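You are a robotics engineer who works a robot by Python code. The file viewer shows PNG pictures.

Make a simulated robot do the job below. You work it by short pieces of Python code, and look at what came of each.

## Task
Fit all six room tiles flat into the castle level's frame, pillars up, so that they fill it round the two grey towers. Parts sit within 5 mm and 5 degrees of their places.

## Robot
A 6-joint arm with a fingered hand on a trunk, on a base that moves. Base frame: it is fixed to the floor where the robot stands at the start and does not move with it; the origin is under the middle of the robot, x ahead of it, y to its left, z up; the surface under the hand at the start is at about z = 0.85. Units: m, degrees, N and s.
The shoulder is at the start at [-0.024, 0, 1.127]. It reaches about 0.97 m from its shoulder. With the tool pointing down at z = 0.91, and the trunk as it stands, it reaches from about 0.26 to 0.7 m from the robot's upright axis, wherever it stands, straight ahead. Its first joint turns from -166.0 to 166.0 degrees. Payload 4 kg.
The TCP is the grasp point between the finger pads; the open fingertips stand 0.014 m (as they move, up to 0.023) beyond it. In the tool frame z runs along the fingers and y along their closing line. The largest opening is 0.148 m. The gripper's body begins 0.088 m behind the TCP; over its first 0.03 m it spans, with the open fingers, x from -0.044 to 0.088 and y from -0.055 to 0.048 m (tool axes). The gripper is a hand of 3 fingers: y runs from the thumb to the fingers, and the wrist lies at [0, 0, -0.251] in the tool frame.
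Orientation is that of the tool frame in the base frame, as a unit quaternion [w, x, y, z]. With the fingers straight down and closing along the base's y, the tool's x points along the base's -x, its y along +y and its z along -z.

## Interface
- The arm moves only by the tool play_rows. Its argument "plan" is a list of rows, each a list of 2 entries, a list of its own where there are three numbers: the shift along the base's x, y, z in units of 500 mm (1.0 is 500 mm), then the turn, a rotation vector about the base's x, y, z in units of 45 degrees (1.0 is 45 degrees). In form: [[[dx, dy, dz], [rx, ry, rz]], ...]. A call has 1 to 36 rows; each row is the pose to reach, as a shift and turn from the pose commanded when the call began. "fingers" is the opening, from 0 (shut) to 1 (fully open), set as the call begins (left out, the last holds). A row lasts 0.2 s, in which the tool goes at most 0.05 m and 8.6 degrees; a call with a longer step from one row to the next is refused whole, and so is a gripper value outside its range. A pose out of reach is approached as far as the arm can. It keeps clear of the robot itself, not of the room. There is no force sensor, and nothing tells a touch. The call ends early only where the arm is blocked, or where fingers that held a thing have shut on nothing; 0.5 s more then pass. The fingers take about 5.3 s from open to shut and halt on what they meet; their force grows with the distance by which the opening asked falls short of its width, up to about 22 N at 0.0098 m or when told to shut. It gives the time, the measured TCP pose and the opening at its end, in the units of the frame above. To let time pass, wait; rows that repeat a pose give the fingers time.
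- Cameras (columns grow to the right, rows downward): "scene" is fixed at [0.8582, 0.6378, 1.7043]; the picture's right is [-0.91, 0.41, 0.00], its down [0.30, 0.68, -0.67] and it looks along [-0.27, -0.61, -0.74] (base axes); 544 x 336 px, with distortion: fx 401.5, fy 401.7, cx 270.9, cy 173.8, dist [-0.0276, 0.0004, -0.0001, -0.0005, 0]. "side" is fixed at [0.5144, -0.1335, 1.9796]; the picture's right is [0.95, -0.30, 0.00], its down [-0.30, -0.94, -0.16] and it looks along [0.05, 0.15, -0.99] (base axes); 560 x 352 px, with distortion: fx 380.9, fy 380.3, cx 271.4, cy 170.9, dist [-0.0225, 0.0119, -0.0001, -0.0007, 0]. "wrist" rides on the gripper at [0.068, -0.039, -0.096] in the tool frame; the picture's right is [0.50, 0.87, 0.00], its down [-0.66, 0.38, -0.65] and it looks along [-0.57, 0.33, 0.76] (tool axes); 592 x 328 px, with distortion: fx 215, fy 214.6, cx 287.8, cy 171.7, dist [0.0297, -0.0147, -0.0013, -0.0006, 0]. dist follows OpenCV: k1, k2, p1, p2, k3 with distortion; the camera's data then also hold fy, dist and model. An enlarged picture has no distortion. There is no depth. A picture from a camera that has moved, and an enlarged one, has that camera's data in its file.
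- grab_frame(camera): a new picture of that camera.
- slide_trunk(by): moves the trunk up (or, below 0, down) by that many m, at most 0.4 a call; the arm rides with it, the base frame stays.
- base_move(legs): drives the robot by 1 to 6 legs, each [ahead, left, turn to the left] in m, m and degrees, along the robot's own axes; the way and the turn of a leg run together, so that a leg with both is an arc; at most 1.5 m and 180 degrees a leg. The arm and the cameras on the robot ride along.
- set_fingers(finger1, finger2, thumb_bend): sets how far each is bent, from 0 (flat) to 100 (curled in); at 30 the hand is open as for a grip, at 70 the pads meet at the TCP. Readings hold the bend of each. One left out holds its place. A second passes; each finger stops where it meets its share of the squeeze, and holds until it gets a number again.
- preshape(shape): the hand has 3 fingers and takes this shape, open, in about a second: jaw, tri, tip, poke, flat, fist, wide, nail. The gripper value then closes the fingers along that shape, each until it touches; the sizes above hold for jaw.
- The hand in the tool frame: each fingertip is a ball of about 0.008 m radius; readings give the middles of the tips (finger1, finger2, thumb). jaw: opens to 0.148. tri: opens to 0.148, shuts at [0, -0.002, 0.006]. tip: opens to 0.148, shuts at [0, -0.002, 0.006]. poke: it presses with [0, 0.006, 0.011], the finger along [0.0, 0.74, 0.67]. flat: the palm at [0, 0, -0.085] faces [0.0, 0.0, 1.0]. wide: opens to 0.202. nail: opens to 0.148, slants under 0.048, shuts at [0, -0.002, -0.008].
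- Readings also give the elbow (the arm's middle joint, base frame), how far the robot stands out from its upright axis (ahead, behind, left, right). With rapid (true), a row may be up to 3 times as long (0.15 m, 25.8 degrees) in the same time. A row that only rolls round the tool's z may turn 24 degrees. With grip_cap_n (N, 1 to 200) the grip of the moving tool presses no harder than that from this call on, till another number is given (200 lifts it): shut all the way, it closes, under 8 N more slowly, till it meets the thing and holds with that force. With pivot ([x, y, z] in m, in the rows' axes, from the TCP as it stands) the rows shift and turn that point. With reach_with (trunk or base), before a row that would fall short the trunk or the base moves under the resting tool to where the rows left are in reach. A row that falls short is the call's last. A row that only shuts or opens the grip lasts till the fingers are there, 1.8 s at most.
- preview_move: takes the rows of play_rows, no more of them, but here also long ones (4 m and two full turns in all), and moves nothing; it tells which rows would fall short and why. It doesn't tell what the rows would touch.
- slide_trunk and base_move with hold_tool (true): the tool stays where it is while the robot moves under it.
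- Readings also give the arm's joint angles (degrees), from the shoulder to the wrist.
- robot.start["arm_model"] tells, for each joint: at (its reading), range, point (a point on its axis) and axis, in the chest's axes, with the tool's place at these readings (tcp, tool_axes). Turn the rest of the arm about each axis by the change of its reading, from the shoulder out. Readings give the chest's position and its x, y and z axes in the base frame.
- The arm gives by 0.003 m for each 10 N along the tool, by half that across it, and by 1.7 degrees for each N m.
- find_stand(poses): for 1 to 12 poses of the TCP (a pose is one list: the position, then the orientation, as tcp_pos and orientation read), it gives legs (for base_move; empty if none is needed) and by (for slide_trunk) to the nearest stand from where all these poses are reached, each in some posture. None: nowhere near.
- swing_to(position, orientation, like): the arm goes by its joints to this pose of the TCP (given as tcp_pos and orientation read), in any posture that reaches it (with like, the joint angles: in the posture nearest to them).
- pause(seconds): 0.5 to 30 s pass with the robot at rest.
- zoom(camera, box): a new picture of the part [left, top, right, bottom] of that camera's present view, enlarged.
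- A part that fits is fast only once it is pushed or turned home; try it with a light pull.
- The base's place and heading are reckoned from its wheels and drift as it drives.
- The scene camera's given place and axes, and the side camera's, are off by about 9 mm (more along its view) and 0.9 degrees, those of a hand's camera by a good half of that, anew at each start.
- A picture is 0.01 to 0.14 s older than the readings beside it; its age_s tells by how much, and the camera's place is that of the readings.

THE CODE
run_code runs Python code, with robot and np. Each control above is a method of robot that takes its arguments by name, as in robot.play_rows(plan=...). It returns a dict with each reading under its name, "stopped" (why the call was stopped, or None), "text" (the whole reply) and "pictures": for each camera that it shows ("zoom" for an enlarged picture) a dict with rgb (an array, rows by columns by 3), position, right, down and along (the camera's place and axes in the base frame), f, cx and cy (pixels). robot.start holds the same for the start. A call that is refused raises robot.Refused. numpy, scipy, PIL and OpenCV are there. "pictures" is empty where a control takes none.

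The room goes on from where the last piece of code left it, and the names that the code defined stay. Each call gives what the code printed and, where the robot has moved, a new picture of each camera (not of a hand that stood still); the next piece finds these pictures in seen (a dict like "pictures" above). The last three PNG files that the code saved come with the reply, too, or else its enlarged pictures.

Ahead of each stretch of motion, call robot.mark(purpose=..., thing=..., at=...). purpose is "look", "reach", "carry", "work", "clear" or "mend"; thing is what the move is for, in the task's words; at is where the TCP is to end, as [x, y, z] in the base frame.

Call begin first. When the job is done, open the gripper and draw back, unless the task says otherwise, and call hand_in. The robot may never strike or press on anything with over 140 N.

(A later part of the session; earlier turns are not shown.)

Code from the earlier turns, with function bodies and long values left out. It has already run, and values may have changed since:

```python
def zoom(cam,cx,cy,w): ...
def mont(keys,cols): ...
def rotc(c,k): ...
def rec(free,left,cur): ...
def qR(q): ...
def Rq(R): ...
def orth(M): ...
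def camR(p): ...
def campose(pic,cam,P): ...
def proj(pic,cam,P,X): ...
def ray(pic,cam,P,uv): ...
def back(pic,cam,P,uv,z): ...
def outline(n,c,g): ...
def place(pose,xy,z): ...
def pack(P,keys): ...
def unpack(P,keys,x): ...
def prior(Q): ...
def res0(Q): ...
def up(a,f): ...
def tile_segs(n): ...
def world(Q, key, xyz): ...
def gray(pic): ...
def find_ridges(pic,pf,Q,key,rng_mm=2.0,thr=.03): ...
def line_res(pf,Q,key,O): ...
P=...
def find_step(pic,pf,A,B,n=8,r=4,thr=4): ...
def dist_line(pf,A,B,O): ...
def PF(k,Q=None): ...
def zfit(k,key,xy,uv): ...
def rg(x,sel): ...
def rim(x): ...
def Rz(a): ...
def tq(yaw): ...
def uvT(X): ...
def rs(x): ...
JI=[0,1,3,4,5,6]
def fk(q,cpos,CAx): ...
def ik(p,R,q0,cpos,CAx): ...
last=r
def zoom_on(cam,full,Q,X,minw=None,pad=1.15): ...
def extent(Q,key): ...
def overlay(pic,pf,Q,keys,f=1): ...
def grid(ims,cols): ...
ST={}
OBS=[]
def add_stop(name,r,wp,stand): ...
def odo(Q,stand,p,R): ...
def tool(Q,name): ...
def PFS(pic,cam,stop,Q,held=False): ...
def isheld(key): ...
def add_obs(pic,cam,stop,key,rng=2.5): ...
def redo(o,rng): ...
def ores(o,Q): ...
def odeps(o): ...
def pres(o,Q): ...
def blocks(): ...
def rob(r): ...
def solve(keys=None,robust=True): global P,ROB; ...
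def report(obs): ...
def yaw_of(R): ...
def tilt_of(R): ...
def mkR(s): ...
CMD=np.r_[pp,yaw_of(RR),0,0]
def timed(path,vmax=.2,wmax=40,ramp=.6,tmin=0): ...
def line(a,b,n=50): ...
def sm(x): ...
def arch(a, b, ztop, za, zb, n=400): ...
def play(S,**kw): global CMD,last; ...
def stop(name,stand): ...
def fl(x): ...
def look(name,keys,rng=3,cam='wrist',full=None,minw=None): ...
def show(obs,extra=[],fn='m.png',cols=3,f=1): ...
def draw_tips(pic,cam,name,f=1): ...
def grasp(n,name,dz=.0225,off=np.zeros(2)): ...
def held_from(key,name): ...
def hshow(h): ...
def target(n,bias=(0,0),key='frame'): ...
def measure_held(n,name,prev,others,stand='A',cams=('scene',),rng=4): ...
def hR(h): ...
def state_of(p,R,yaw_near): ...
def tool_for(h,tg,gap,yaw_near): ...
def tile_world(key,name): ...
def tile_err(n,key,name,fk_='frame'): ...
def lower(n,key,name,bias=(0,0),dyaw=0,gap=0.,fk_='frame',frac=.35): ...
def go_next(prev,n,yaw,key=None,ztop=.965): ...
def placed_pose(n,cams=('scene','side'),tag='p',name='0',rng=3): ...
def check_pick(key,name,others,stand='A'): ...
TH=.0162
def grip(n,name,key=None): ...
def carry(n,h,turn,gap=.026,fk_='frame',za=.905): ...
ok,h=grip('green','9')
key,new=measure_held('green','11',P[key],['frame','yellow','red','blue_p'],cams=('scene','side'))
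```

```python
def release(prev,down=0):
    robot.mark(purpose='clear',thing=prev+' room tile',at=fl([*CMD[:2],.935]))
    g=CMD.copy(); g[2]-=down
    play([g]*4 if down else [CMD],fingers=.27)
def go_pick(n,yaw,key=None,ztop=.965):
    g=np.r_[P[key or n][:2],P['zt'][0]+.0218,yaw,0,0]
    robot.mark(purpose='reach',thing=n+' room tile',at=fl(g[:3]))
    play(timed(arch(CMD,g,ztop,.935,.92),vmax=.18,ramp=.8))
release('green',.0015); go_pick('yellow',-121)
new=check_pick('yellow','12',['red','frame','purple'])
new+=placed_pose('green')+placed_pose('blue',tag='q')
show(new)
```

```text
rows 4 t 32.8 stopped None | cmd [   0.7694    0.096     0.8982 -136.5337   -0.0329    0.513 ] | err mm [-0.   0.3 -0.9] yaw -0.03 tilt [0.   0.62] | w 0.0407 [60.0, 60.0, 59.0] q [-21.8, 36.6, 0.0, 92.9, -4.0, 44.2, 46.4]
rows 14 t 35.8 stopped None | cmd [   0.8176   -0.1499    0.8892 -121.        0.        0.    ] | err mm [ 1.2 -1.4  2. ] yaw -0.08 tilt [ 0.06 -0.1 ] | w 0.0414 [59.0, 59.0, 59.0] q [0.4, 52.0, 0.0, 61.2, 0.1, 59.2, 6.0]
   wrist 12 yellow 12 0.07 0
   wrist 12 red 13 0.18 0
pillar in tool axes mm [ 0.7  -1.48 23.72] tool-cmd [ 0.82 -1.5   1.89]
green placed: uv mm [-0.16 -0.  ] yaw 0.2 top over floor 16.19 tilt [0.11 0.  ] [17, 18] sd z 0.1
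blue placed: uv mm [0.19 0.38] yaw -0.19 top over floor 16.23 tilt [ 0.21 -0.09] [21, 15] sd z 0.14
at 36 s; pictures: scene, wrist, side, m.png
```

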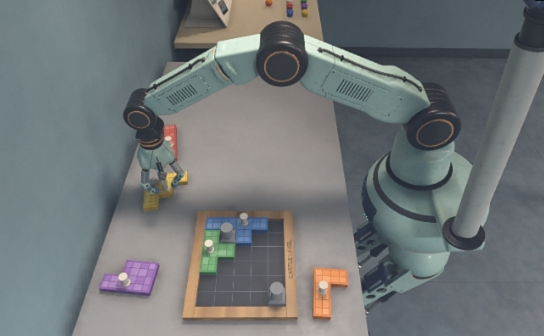

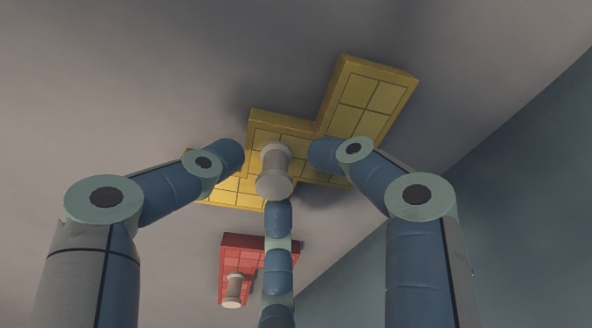

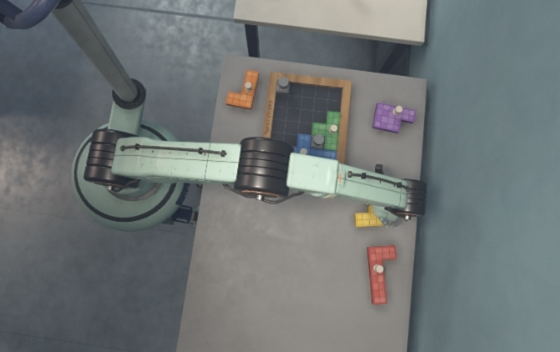

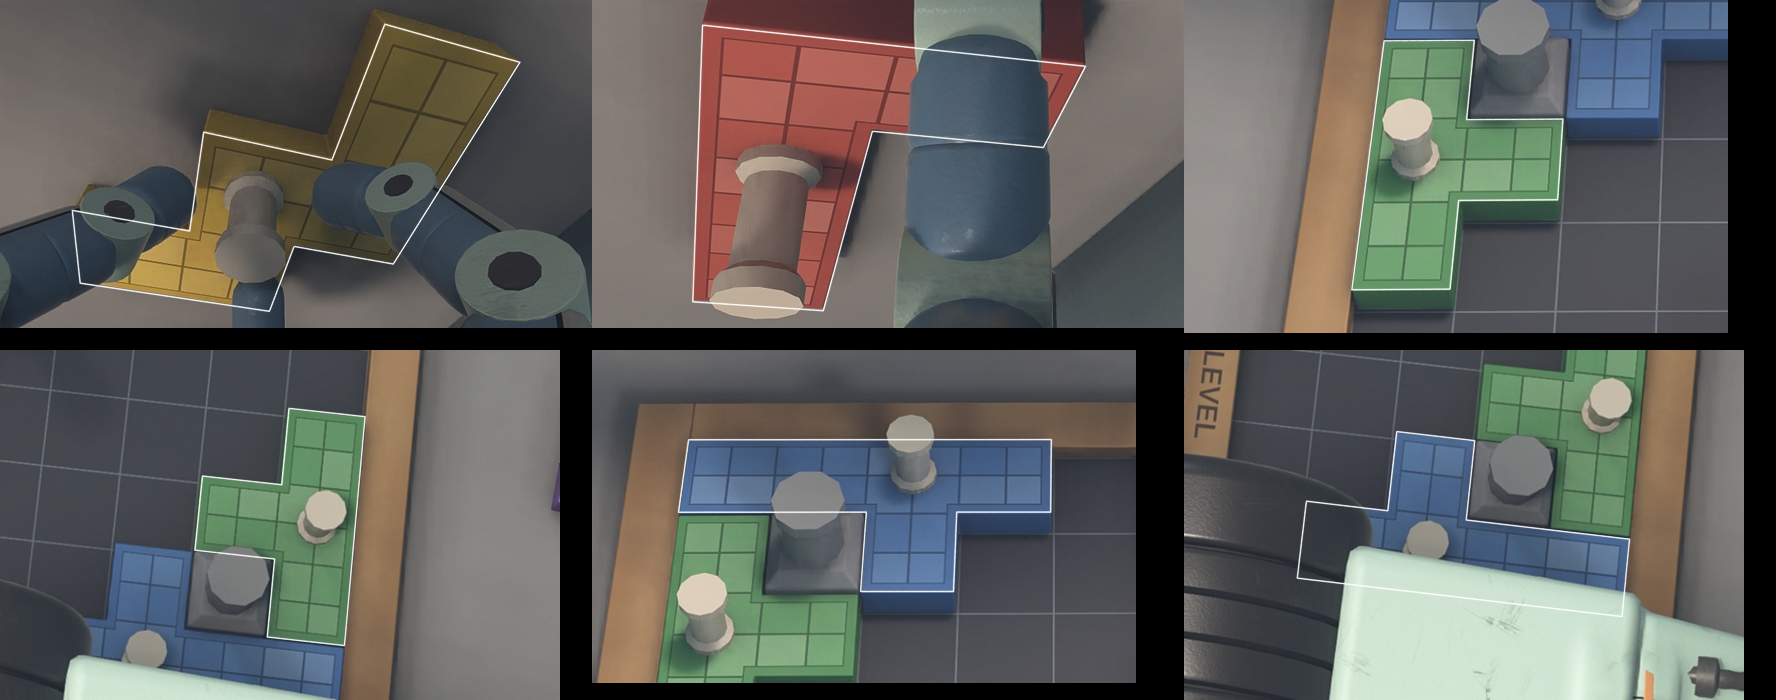

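```python
ok,h=grip('yellow','12')
if ok:
    carry('yellow',h,171,gap=.025)
    key,new=measure_held('yellow','13',h,['frame','orange','purple','blue_q','green_p'],cams=('scene','side'))
    tile_err('yellow',key,'13'); show(new)
```

```text
rows 6 t 37.5 stopped None | cmd [   0.8167   -0.1485    0.8875 -121.        0.        0.    ] | err mm [-1.1 -1.4  1.6] yaw -0.08 tilt [ 0.06 -0.1 ] | w 0.0171 [69.0, 68.0, 66.0] q [0.3, 51.8, 0.0, 62.0, 0.1, 58.6, 6.1]
[[0.0096, 0.0064, 0.0041], [-0.0121, 0.0073, 0.0045], [-0.0003, -0.0127, 0.0036]]
rows 27 t 43.2 stopped None | cmd [ 0.6417  0.1087  0.923  50.3306  0.      0.    ] | err mm [-1.4  2.5 -0.6] yaw -0.17 tilt [-0.1  -0.05] | w 0.017 [69.0, 68.0, 66.0] q [-22.9, 20.0, 0.0, 120.7, -5.6, 32.4, -137.3]
   wrist 13 yellow_h13 9 0.07 0
   scene 13 yellow_h13 21 0.1 0
   side 13 yellow_h13 6 0.11 0
   wrist 13 frame 10 0.19 0
   wrist 13 orange 5 0.15 0
   wrist 13 blue_q 19 0.09 0
   wrist 13 green_p 10 0.12 0
held xyz mm [  0.66  -0.32 -21.94] yaw 106.53 tilt [-1.05  1.03] | sd xyz mm [0.22 0.23 0.56] yaw 0.09 tilt [0.27 0.16]
tool-cmd mm [-0.35  1.25 -0.83] yaw -0.2 tilt [-0.11 -0.07]
tile off place: uv mm [-0.56  1.16] yaw 0.67 tilt uv [-1.35 -0.83] over floor mm 24.11
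at 43 s; pictures: scene, wrist, side, m.png
```

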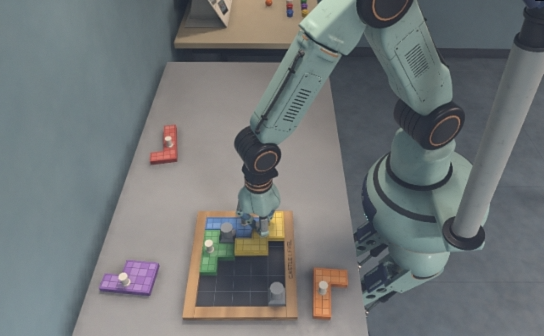

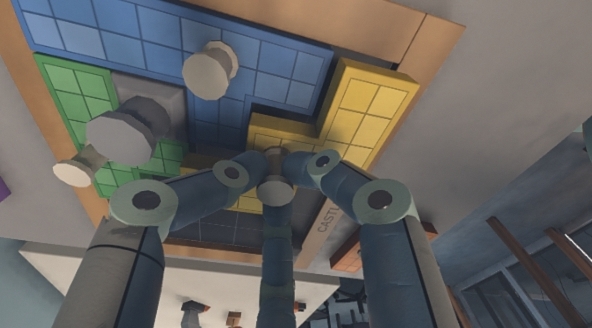

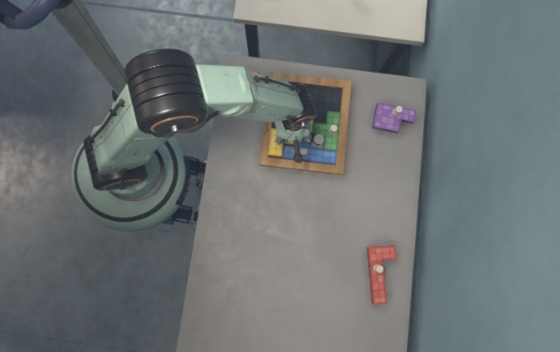

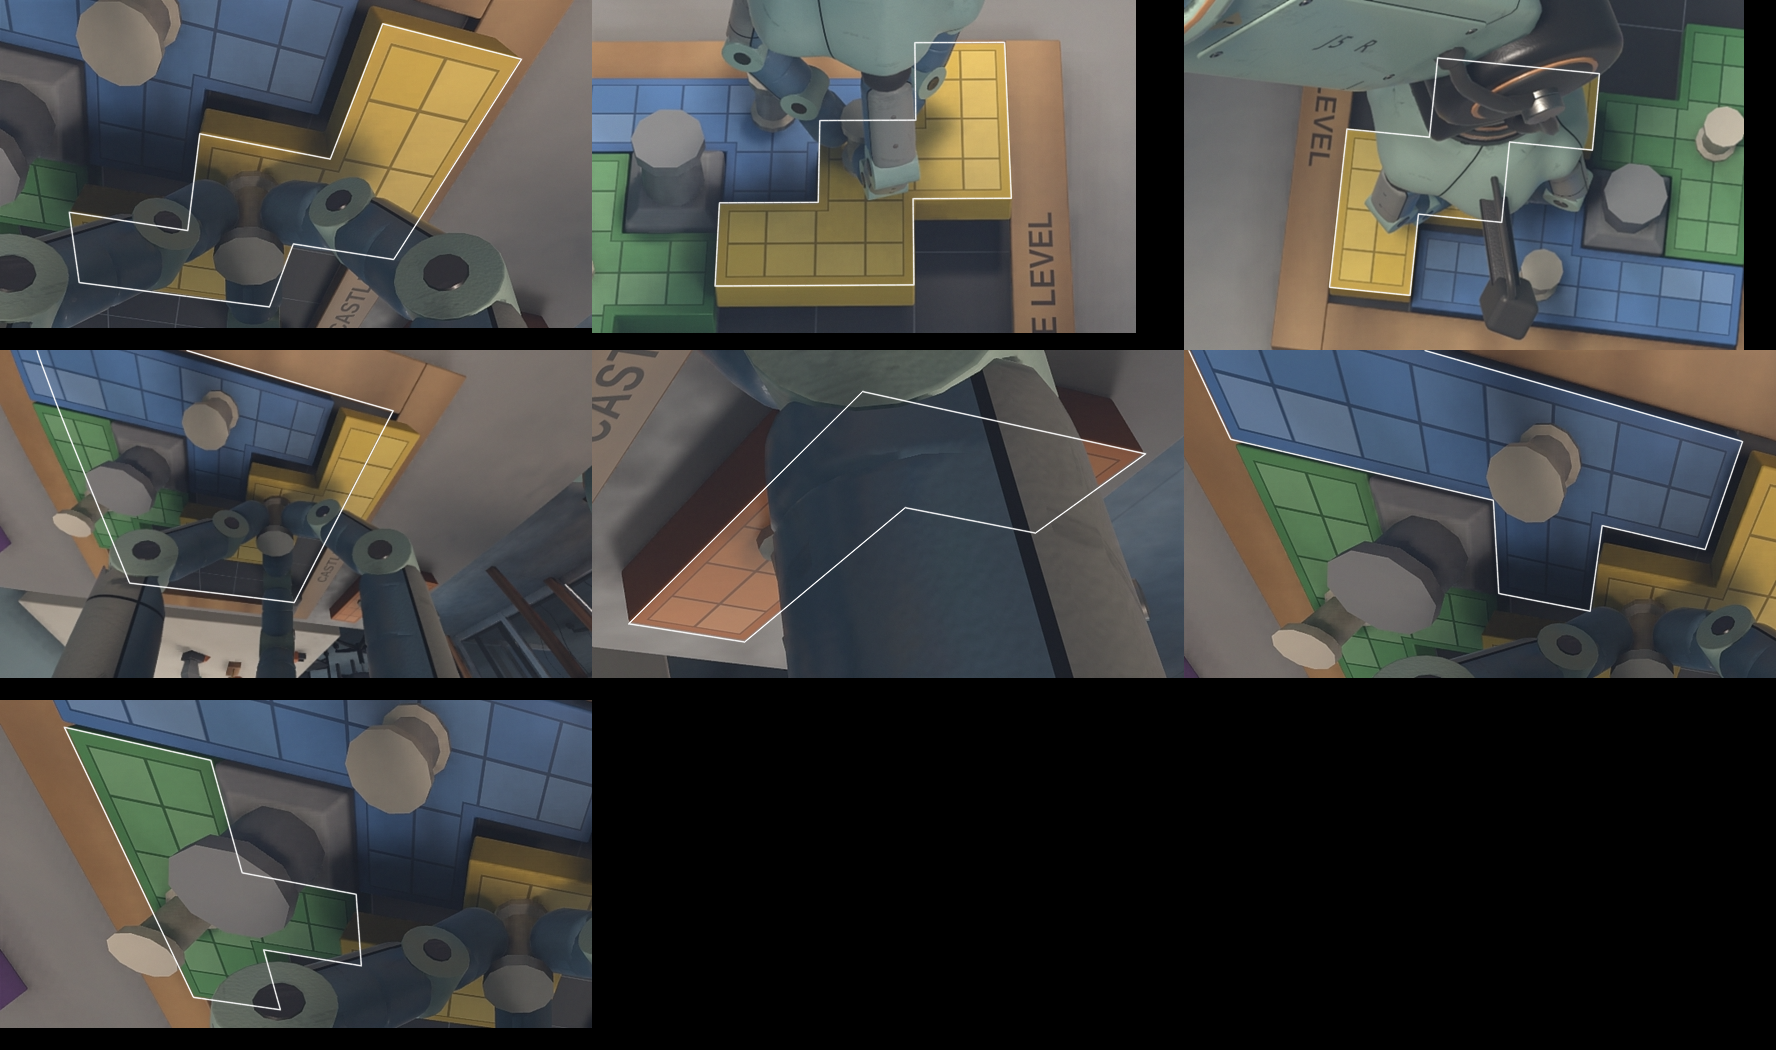

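```python
def lower(n,key,name,bias=(0,0),dyaw=0,gap=0.,fk_='frame',frac=.35,k=.6):
    p,R=tool(P,name); cur=state_of(p,R,CMD[3]); tg=target(n,bias,fk_); tg[2]+=np.radians(dyaw)
    g=tool_for(P[key],tg,gap,CMD[3])+k*(CMD-cur)
    t=np.linspace(0,1,100); path=CMD+(g-CMD)*np.sin(np.clip(t/frac,0,1)*np.pi/2)[:,None]; path[:,2]=CMD[2]+(g[2]-CMD[2])*t
    play(timed(path,vmax=.025,wmax=10,ramp=.4))
lower('yellow',key,'13',bias=(.2,.3),gap=.0195,frac=1,k=.5)
key,new=measure_held('yellow','14',P[key],['frame','orange','blue_q','green_p'],cams=('scene','side'))
tile_err('yellow',key,'14'); show(new[:3])
```

```text
rows 3 t 44.3 stopped None | cmd [ 0.6419  0.1077  0.918  49.5586  1.5194  0.1583] | err mm [-0.3  1.2 -1.4] yaw 0.09 tilt [1.44 0.16] | w 0.0163 [68.0, 68.0, 66.0] q [-21.9, 20.7, 0.0, 120.5, -2.6, 32.0, -140.3]
   wrist 14 yellow_h14 9 0.06 0
   scene 14 yellow_h14 23 0.13 0
   side 14 yellow_h14 6 0.14 0
   wrist 14 frame 11 0.27 0
   wrist 14 orange 5 0.12 0
   wrist 14 blue_q 18 0.06 0
   wrist 14 green_p 10 0.06 0
held xyz mm [  0.67   0.03 -22.15] yaw 106.66 tilt [-0.43  0.75] | sd xyz mm [0.19 0.2  0.56] yaw 0.09 tilt [0.26 0.16]
tool-cmd mm [ 0.22  1.38 -0.12] yaw -0.01 tilt [1.43 0.1 ]
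tile off place: uv mm [-0.17  1.  ] yaw 0.25 tilt uv [0.43 0.47] over floor mm 19.6
at 44 s; pictures: scene, wrist, side, m.png
```

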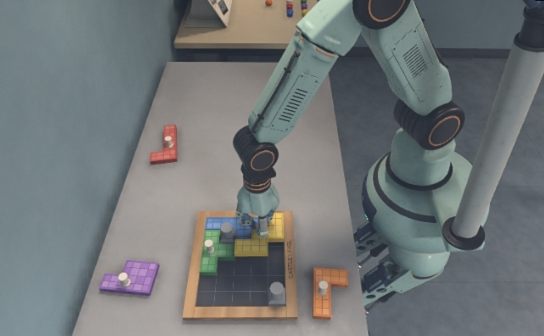

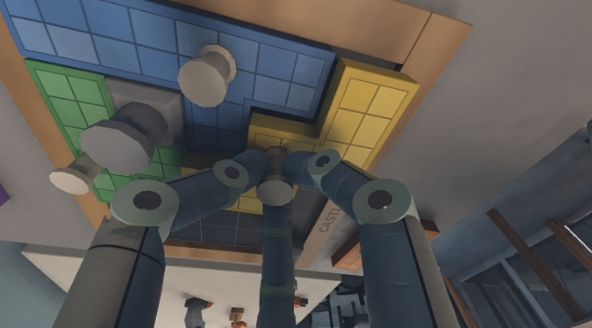

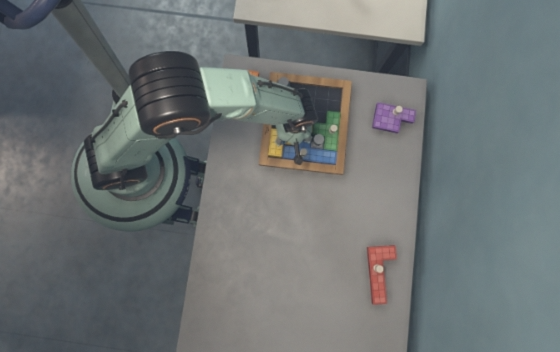

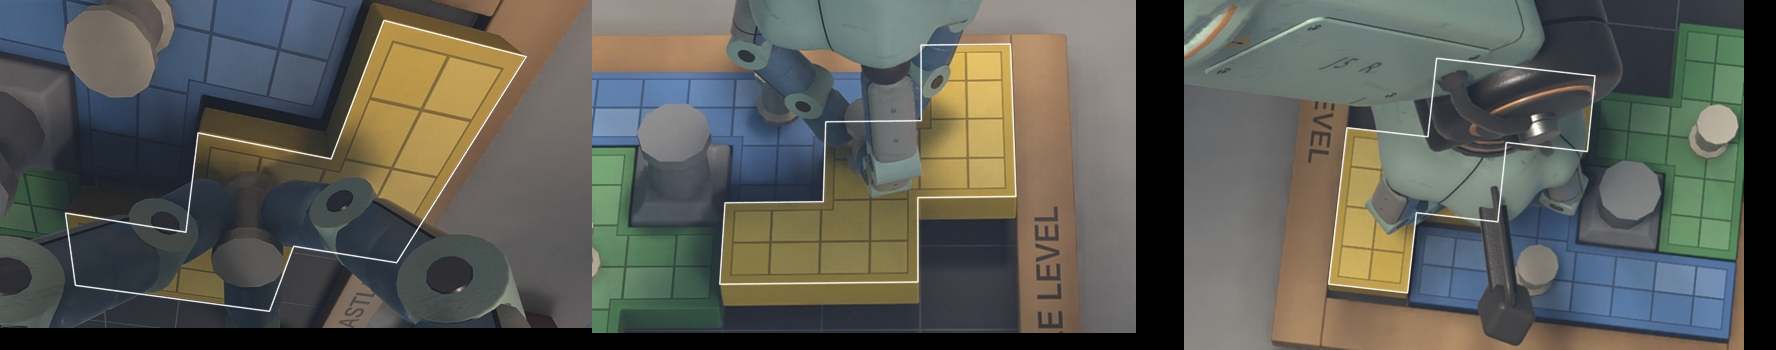

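```python
lower('yellow',key,'14',bias=(.1,.1),gap=-.0003,frac=.4,k=.9)
key,new=measure_held('yellow','15',P[key],['frame','orange','blue_q','green_p'],cams=('scene','side'))
tile_err('yellow',key,'15'); show(new[:3])
```

```text
rows 6 t 45.9 stopped None | cmd [ 0.6417  0.1071  0.8981 49.3064  0.9283 -0.1055] | err mm [ 0.1  0.7 -1.7] yaw 0.34 tilt [ 0.86 -0.23] | w 0.0162 [69.0, 67.0, 66.0] q [-22.0, 23.1, 0.0, 121.1, -4.2, 28.8, -138.8]
   wrist 15 yellow_h15 9 0.05 0
   scene 15 yellow_h15 21 0.11 0
   side 15 yellow_h15 6 0.05 0
   wrist 15 frame 19 0.17 0
   wrist 15 orange 5 0.07 0
   wrist 15 blue_q 20 0.16 0
   wrist 15 green_p 7 0.2 0
held xyz mm [  1.26  -0.16 -21.07] yaw 107.23 tilt [-0.65  0.79] | sd xyz mm [0.18 0.19 0.56] yaw 0.09 tilt [0.27 0.16]
tool-cmd mm [ 0.01  0.98 -0.74] yaw 0.26 tilt [ 0.77 -0.11]
tile off place: uv mm [0.45 0.18] yaw 0.84 tilt uv [-0.19 -0.18] over floor mm 0.23
at 46 s; pictures: scene, wrist, side, m.png
```

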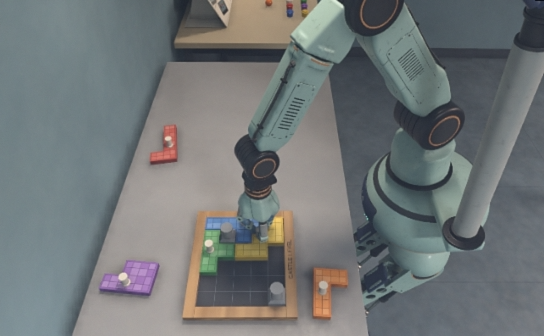

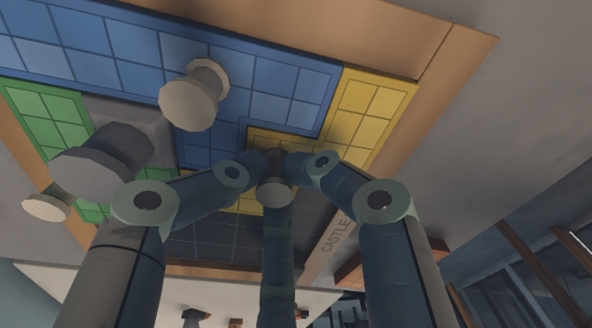

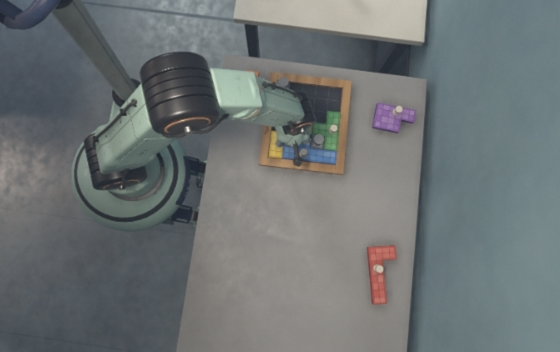

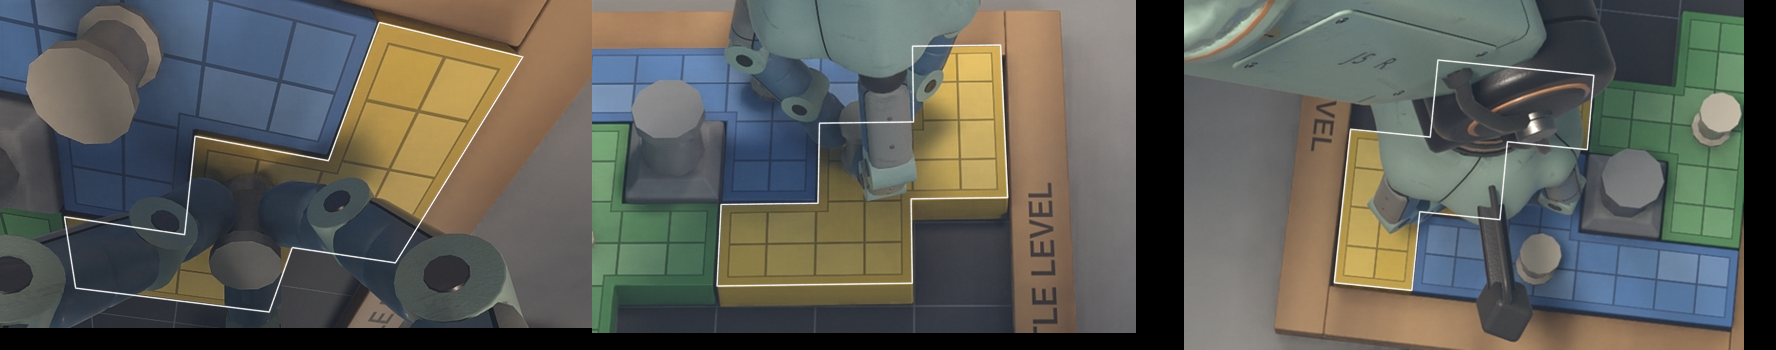

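```python
g=CMD.copy(); g[3]-=.8; g[:2]+=(Rz(P['frame'][2])@np.r_[-.0003,-.0001,0])[:2]
play([(CMD+g)/2,g])
release('yellow'); go_pick('red',24)
new=check_pick('red','16',['frame','purple','blue_q'])
new+=placed_pose('yellow')+placed_pose('green',tag='r')+placed_pose('blue',tag='r')
show(new)
```

```text
rows 2 t 46.5 stopped None | cmd [ 0.6414  0.1071  0.8981 48.5064  0.9283 -0.1055] | err mm [ 0.3  0.9 -1.6] yaw 0.27 tilt [ 0.86 -0.24] | w 0.017 [69.0, 68.0, 66.0] q [-21.9, 23.1, 0.0, 121.2, -4.1, 28.7, -138.0]
rows 1 t 47.7 stopped None | cmd [ 0.6414  0.1071  0.8981 48.5064  0.9283 -0.1055] | err mm [ 0.4  0.9 -1.5] yaw 0.27 tilt [ 0.82 -0.13] | w 0.0395 [60.0, 60.0, 59.0] q [-21.9, 23.1, 0.0, 121.1, -4.1, 28.7, -138.0]
rows 19 t 51.9 stopped None | cmd [ 0.7624 -0.3183  0.8889 24.      0.      0.    ] | err mm [ 1.5  1.7 -0.6] yaw 0.13 tilt [ 0.02 -0.11] | w 0.0394 [60.0, 60.0, 59.0] q [14.8, 62.0, 0.0, 41.3, 2.0, 69.5, -154.0]
   wrist 16 red 16 0.08 0
   wrist 16 frame 1 0.74 0
   wrist 16 blue_q 14 0.1 0
pillar in tool axes mm [ 1.73 -0.43 22.54] tool-cmd [1.54 1.19 0.76]
yellow placed: uv mm [ 0.54 -0.06] yaw 0.77 top over floor 16.15 tilt [0.07 0.01] [24, 24] sd z 0.11
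green placed: uv mm [-0.1  0. ] yaw 0.17 top over floor 16.18 tilt [0.09 0.01] [17, 18] sd z 0.1
blue placed: uv mm [ 0.22 -0.17] yaw 0.12 top over floor 16.17 tilt [ 0.11 -0.01] [20, 24] sd z 0.12
at 52 s; pictures: scene, wrist, side, m.png
```

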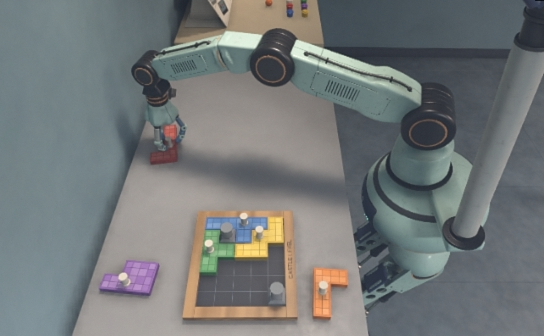

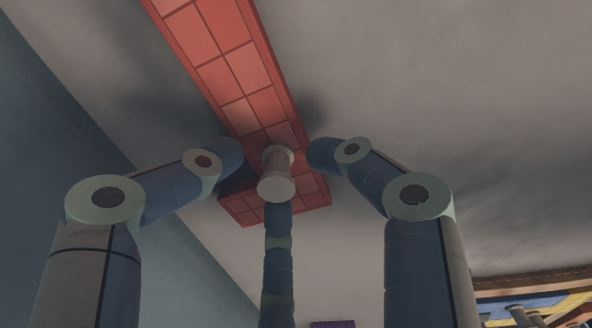

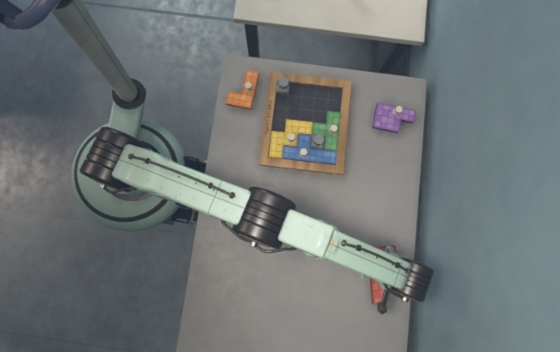

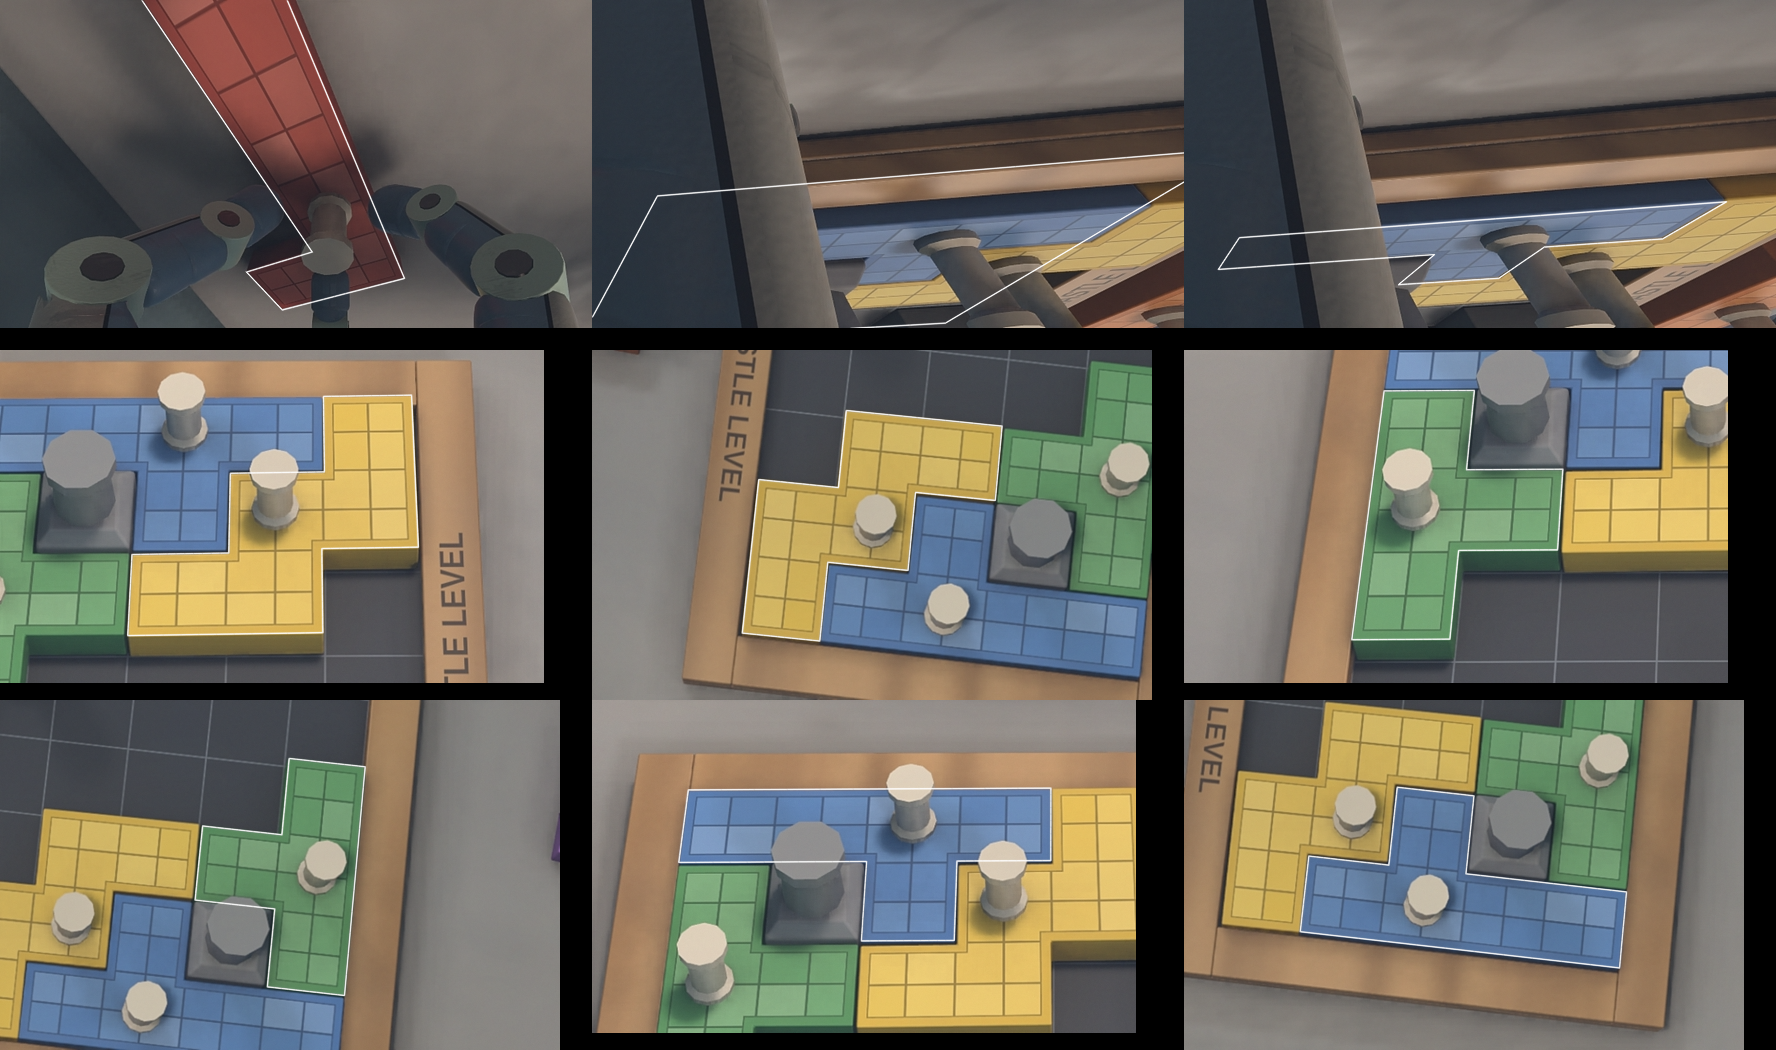

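```python
OBS[:]=[o for o in OBS if not(o['key']=='blue_q' and o['stop']=='15') and not(o['key']=='frame' and o['stop']=='16')]
for o in OBS:
    if o['key']=='blue_q' and o['stop']=='16': o['key']='blue_r'
solve()
ok,h=grip('red','16')
if ok:
    carry('red',h,-100,gap=.024)
    key,new=measure_held('red','17',h,['frame','purple','blue_r','green_r','yellow_p'],cams=('scene','side'))
    tile_err('red',key,'17'); show(new)
```

```text
rows 6 t 53.4 stopped None | cmd [ 0.7609 -0.3195  0.8885 24.      0.      0.    ] | err mm [0.9 1.3 0.9] yaw 0.13 tilt [ 0.02 -0.11] | w 0.0145 [68.0, 67.0, 66.0] q [15.0, 61.8, 0.0, 41.6, 2.0, 69.4, -154.2]
[[0.0111, 0.0071, 0.0048], [-0.0116, 0.0077, 0.0042], [0.0005, -0.0126, 0.0054]]
rows 23 t 58.4 stopped None | cmd [  0.7809   0.2233   0.9218 -75.926    0.       0.    ] | err mm [ 0.5  1.9 -1. ] yaw 0.06 tilt [0.23 0.11] | w 0.0146 [68.0, 67.0, 66.0] q [-35.1, 37.3, 0.0, 88.1, -5.5, 48.7, -0.3]
   wrist 17 red_h17 16 0.08 0
   scene 17 red_h17 18 0.07 0
   side 17 red_h17 15 0.15 0
   wrist 17 frame 16 0.27 0
   wrist 17 purple 13 0.07 0
   wrist 17 blue_r 11 0.08 0
   wrist 17 green_r 1 0.01 0
   wrist 17 yellow_p 11 0.07 0
held xyz mm [ -0.44   0.54 -22.24] yaw -36.91 tilt [0.53 1.98] | sd xyz mm [0.17 0.18 0.56] yaw 0.07 tilt [0.21 0.19]
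tool-cmd mm [0.28 1.59 0.25] yaw 0.06 tilt [0.12 0.06]
tile off place: uv mm [-0.15  2.81] yaw 1.26 tilt uv [1.97 0.91] over floor mm 23.79
at 58 s; pictures: scene, wrist, side, m.png
```

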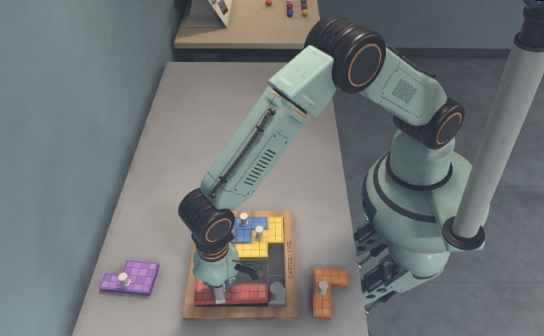

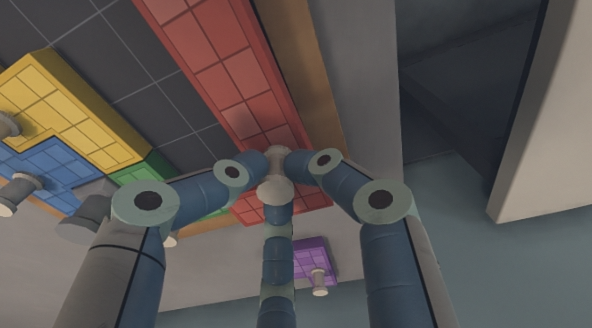

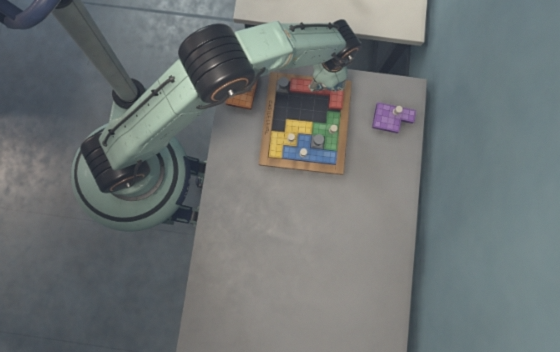

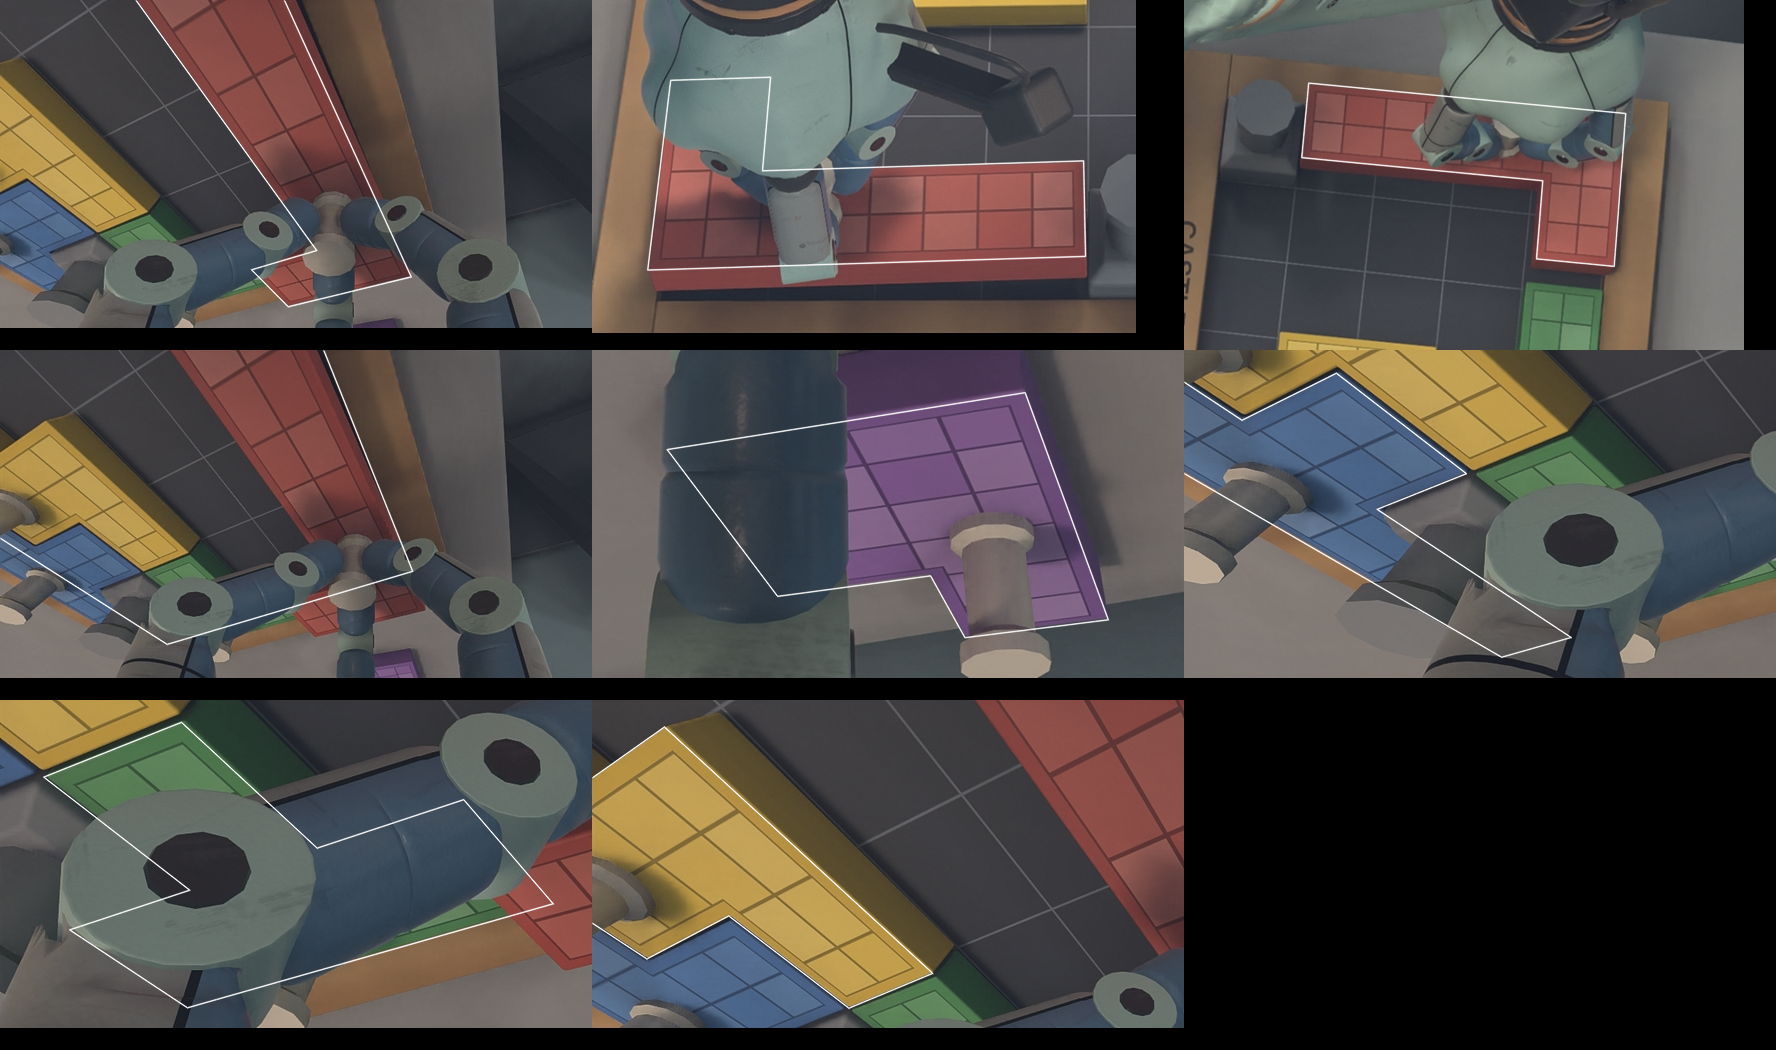

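```python
lower('red',key,'17',bias=(-.2,-.1),gap=.019,frac=.8,k=.8)
key,new=measure_held('red','18',P[key],['frame','purple','blue_r','yellow_p'],cams=('scene','side'))
tile_err('red',key,'18'); show(new[:3])
```

```text
rows 4 t 59.5 stopped None | cmd [  0.7798   0.2219   0.917  -77.1766  -2.1498   0.028 ] | err mm [-0.4  1.   0.2] yaw 0.41 tilt [-2.2  -0.01] | w 0.0146 [68.0, 67.0, 66.0] q [-35.8, 37.8, 0.0, 88.3, -8.7, 48.6, 3.7]
   wrist 18 red_h18 15 0.07 0
   scene 18 red_h18 18 0.08 0
   side 18 red_h18 15 0.15 0
   wrist 18 frame 16 0.23 0
   wrist 18 purple 17 0.06 0
   wrist 18 blue_r 12 0.06 0
   wrist 18 yellow_p 12 0.04 0
held xyz mm [ -0.44   0.53 -22.23] yaw -37.06 tilt [0.63 1.95] | sd xyz mm [0.17 0.18 0.56] yaw 0.07 tilt [0.21 0.18]
tool-cmd mm [-0.47 -0.04 -0.22] yaw 0.27 tilt [-2.29  0.03]
tile off place: uv mm [-0.19 -1.71] yaw 0.06 tilt uv [-0.17 -0.23] over floor mm 18.63
at 60 s; pictures: scene, wrist, side, m.png
```

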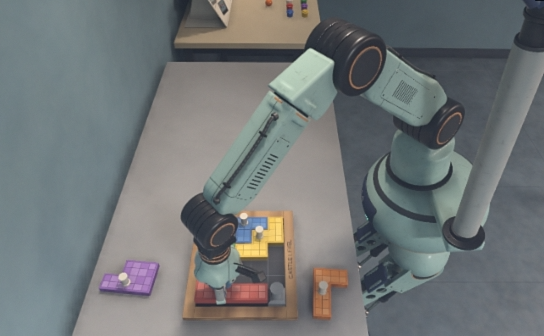

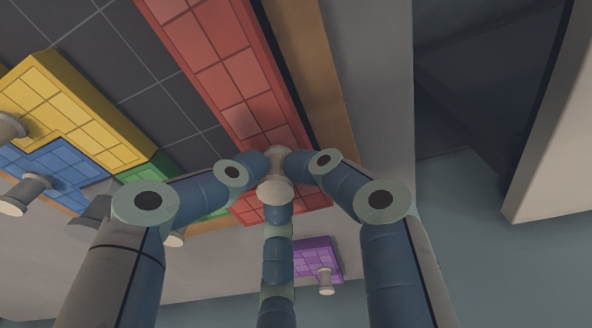

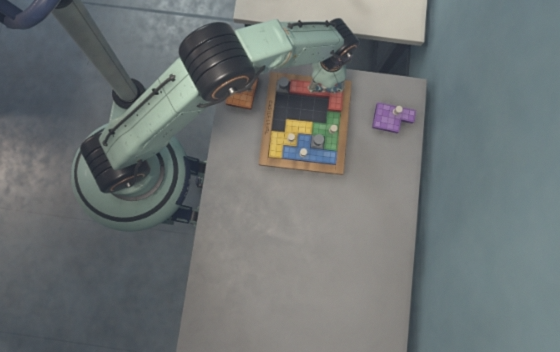

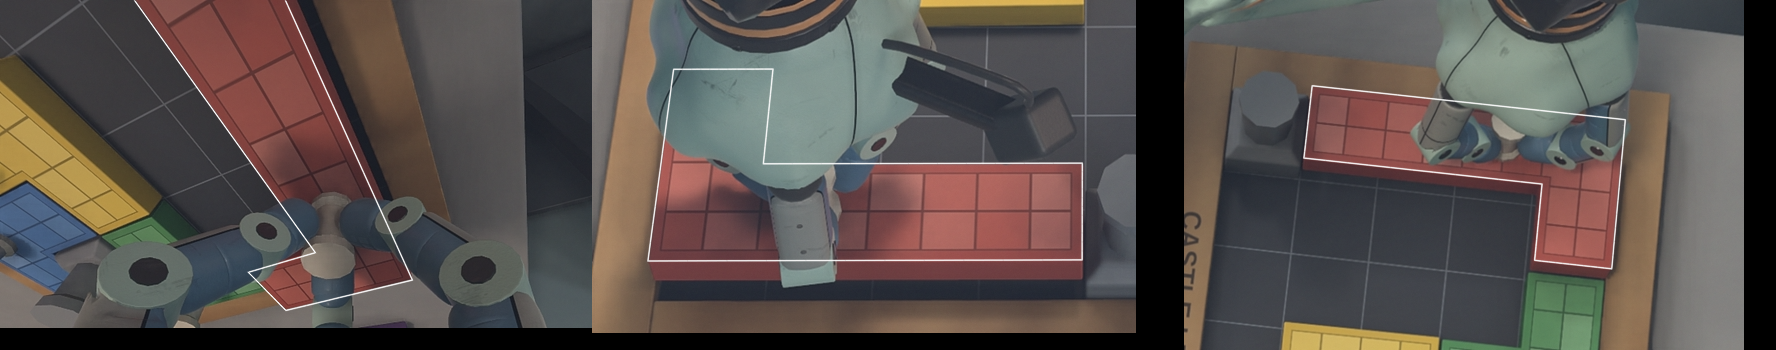

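```python
cpA=np.array(last['chest position']); CAA=orth(np.array(last['chest axes']).T)
prevq=None
for name,s in ST.items():
    if 'cmd' not in s: continue
    p,R=tool(P,name); q0=s['r']['joint angles']
    qa,_=ik(p,R,q0,cpA,CAA); qc,_=ik(s['cmd'][:3],mkR(s['cmd']),q0,cpA,CAA)
    print(name.ljust(3),'err',(qa-qc)[JI].round(2),'read-cmd',(np.array(q0)-qc)[JI].round(2),'dq',None if prevq is None else (qc-prevq)[JI].round(1), s['r']['chest position'])
    prevq=qc
```

```text
2   err [ 0.02 -0.03  0.08 -0.03  0.1  -0.07] read-cmd [-0.12 -0.03  0.24  0.05  0.03 -0.07] dq None [0.1939, 0.1398, 1.1315]
3   err [-0.01 -0.13  0.03 -0.03  0.2  -0.03] read-cmd [-0.09 -0.15  0.17  0.    0.13 -0.01] dq [-0.2  4.7  0.4  0.1 -5.1  0. ] [0.1938, 0.1398, 1.1316]
4   err [-0.07  0.05 -0.06 -0.14  0.13  0.13] read-cmd [-0.2  -0.   -0.01 -0.    0.1   0.09] dq [-4.1  2.9 -6.1 -1.1  3.1  5. ] [0.1939, 0.1398, 1.1316]
5   err [-0.    0.02  0.02 -0.    0.05 -0.07] read-cmd [-0.1  -0.    0.09 -0.    0.   -0.01] dq [ 0. -0.  0.  0.  0. -0.] [0.1939, 0.1397, 1.1315]
6   err [-0.03  0.04 -0.01 -0.04  0.05 -0.01] read-cmd [-0.11  0.02  0.08  0.02  0.08 -0.03] dq [ 0.  -2.3 -0.2 -0.   2.5  0. ] [0.1939, 0.1397, 1.1316]
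7   err [-0.01  0.02 -0.13 -0.28  0.25  0.13] read-cmd [-0.16 -0.02 -0.1  -0.25  0.29  0.11] dq [-17.5  -4.4   6.8  -4.1  -3.8   9.4] [0.1939, 0.1397, 1.1316]
8   err [-0.03 -0.08 -0.19 -0.28  0.43  0.22] read-cmd [-0.19 -0.16 -0.08 -0.27  0.4   0.22] dq [ 0.6  2.3  1.4  2.1 -5.1 -2.4] [0.1938, 0.1398, 1.1316]
9   err [ 0.02 -0.13 -0.11  0.24  0.07 -0.27] read-cmd [-0.12 -0.15  0.11  0.23 -0.02 -0.21] dq [ 31.7  12.7 -25.    4.8  15.4 -49.8] [0.1938, 0.1398, 1.1316]
10  err [-0.08  0.19 -0.02  0.08 -0.07 -0.04] read-cmd [-0.19  0.16  0.01  0.13 -0.06  0.02] dq [-38.3  -3.3  -0.3  -7.    3.8 137.6] [0.1939, 0.1397, 1.1316]
11  err [-0.01 -0.03  0.12 -0.05 -0.05  0.03] read-cmd [-0.11 -0.06  0.17  0.02 -0.02  0.01] dq [ 0.1  2.7 -0.4 -0.2 -1.8  0.1] [0.1939, 0.1398, 1.1315]
12  err [ 0.12  0.04 -0.38  0.06  0.28 -0.07] read-cmd [ 0.04 -0.05 -0.13  0.04  0.07 -0.05] dq [ 22.   15.6 -31.4   4.1  14.7 -40.2] [0.1938, 0.1398, 1.1316]
13  err [-0.27  0.09  0.1  -0.25 -0.25  0.67] read-cmd [-0.39  0.09  0.13 -0.3  -0.3   0.79] dq [ -22.9  -32.1   59.2   -5.4  -26.4 -144.1] [0.1939, 0.1398, 1.1316]
14  err [-0.26  0.02  0.03 -0.21 -0.11  0.44] read-cmd [-0.48  0.06  0.09 -0.31 -0.24  0.63] dq [ 1.1  0.7 -0.2  3.  -0.5 -2.8] [0.1939, 0.1398, 1.1316]
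15  err [-0.19  0.09  0.07 -0.31 -0.2   0.2 ] read-cmd [-0.44  0.04  0.12 -0.46 -0.18  0.41] dq [-0.1  2.4  0.6 -1.5 -3.3  1.7] [0.194, 0.1396, 1.1315]
16  err [-0.16 -0.01 -0.1  -0.06  0.03  0.2 ] read-cmd [-0.25 -0.21  0.53 -0.07 -0.29  0.2 ] dq [ 36.6  39.1 -80.2   5.8  40.8 -15. ] [0.1938, 0.1398, 1.1316]
17  err [-0.11  0.08 -0.19  0.17  0.15 -0.08] read-cmd [-0.25  0.1  -0.15  0.21  0.17 -0.07] dq [-49.9 -25.   47.5  -7.8 -21.3 154. ] [0.1939, 0.1397, 1.1316]
18  err [-0.06 -0.02  0.09 -0.2  -0.02 -0.07] read-cmd [-0.17  0.05  0.04 -0.08 -0.05 -0.07] dq [-0.8  0.6  0.  -2.9  0.1  4. ] [0.1938, 0.1398, 1.1315]
at 60 s; pictures: none, as the robot has not moved
```

```python
def sink(du,dv,dz,dyaw=0,frac=.12,fk_='frame'):
    g=CMD.copy(); g[:3]+=Rz(P[fk_][2])@np.r_[du,dv,-dz]/1000; g[3]+=dyaw
    t=np.linspace(0,1,200); path=CMD+(g-CMD)*np.sin(np.clip(t/frac,0,1)*np.pi/2)[:,None]; path[:,2]=CMD[2]+(g[2]-CMD[2])*t
    play(timed(path,vmax=.02,wmax=10,ramp=.5))
sink(.1,1.55,18.9)
key,new=measure_held('red','19',P[key],['frame','purple','blue_r','yellow_p'],cams=('scene','side'))
tile_err('red',key,'19'); show(new[:3])
```

```text
rows 8 t 61.5 stopped None | cmd [  0.7805   0.2232   0.8981 -77.1766  -2.1498   0.028 ] | err mm [-1.2  1.  -0.2] yaw 0.41 tilt [-2.29  0.06] | w 0.0146 [68.0, 68.0, 66.0] q [-35.8, 39.6, 0.0, 88.3, -9.0, 46.8, 4.0]
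   wrist 19 red_h19 15 0.04 0
   scene 19 red_h19 17 0.09 0
   side 19 red_h19 15 0.15 0
   wrist 19 frame 15 0.23 0
   wrist 19 purple 16 0.06 0
   wrist 19 blue_r 10 0.05 0
   wrist 19 yellow_p 9 0.13 0
held xyz mm [ -0.43   0.45 -22.05] yaw -37.49 tilt [0.64 1.97] | sd xyz mm [0.17 0.18 0.56] yaw 0.07 tilt [0.21 0.18]
tool-cmd mm [-0.52  0.08  0.19] yaw 0.29 tilt [-2.29  0.03]
tile off place: uv mm [-0.1  -0.16] yaw -0.37 tilt uv [-0.15 -0.22] over floor mm 0.32
at 62 s; pictures: scene, wrist, side, m.png
```

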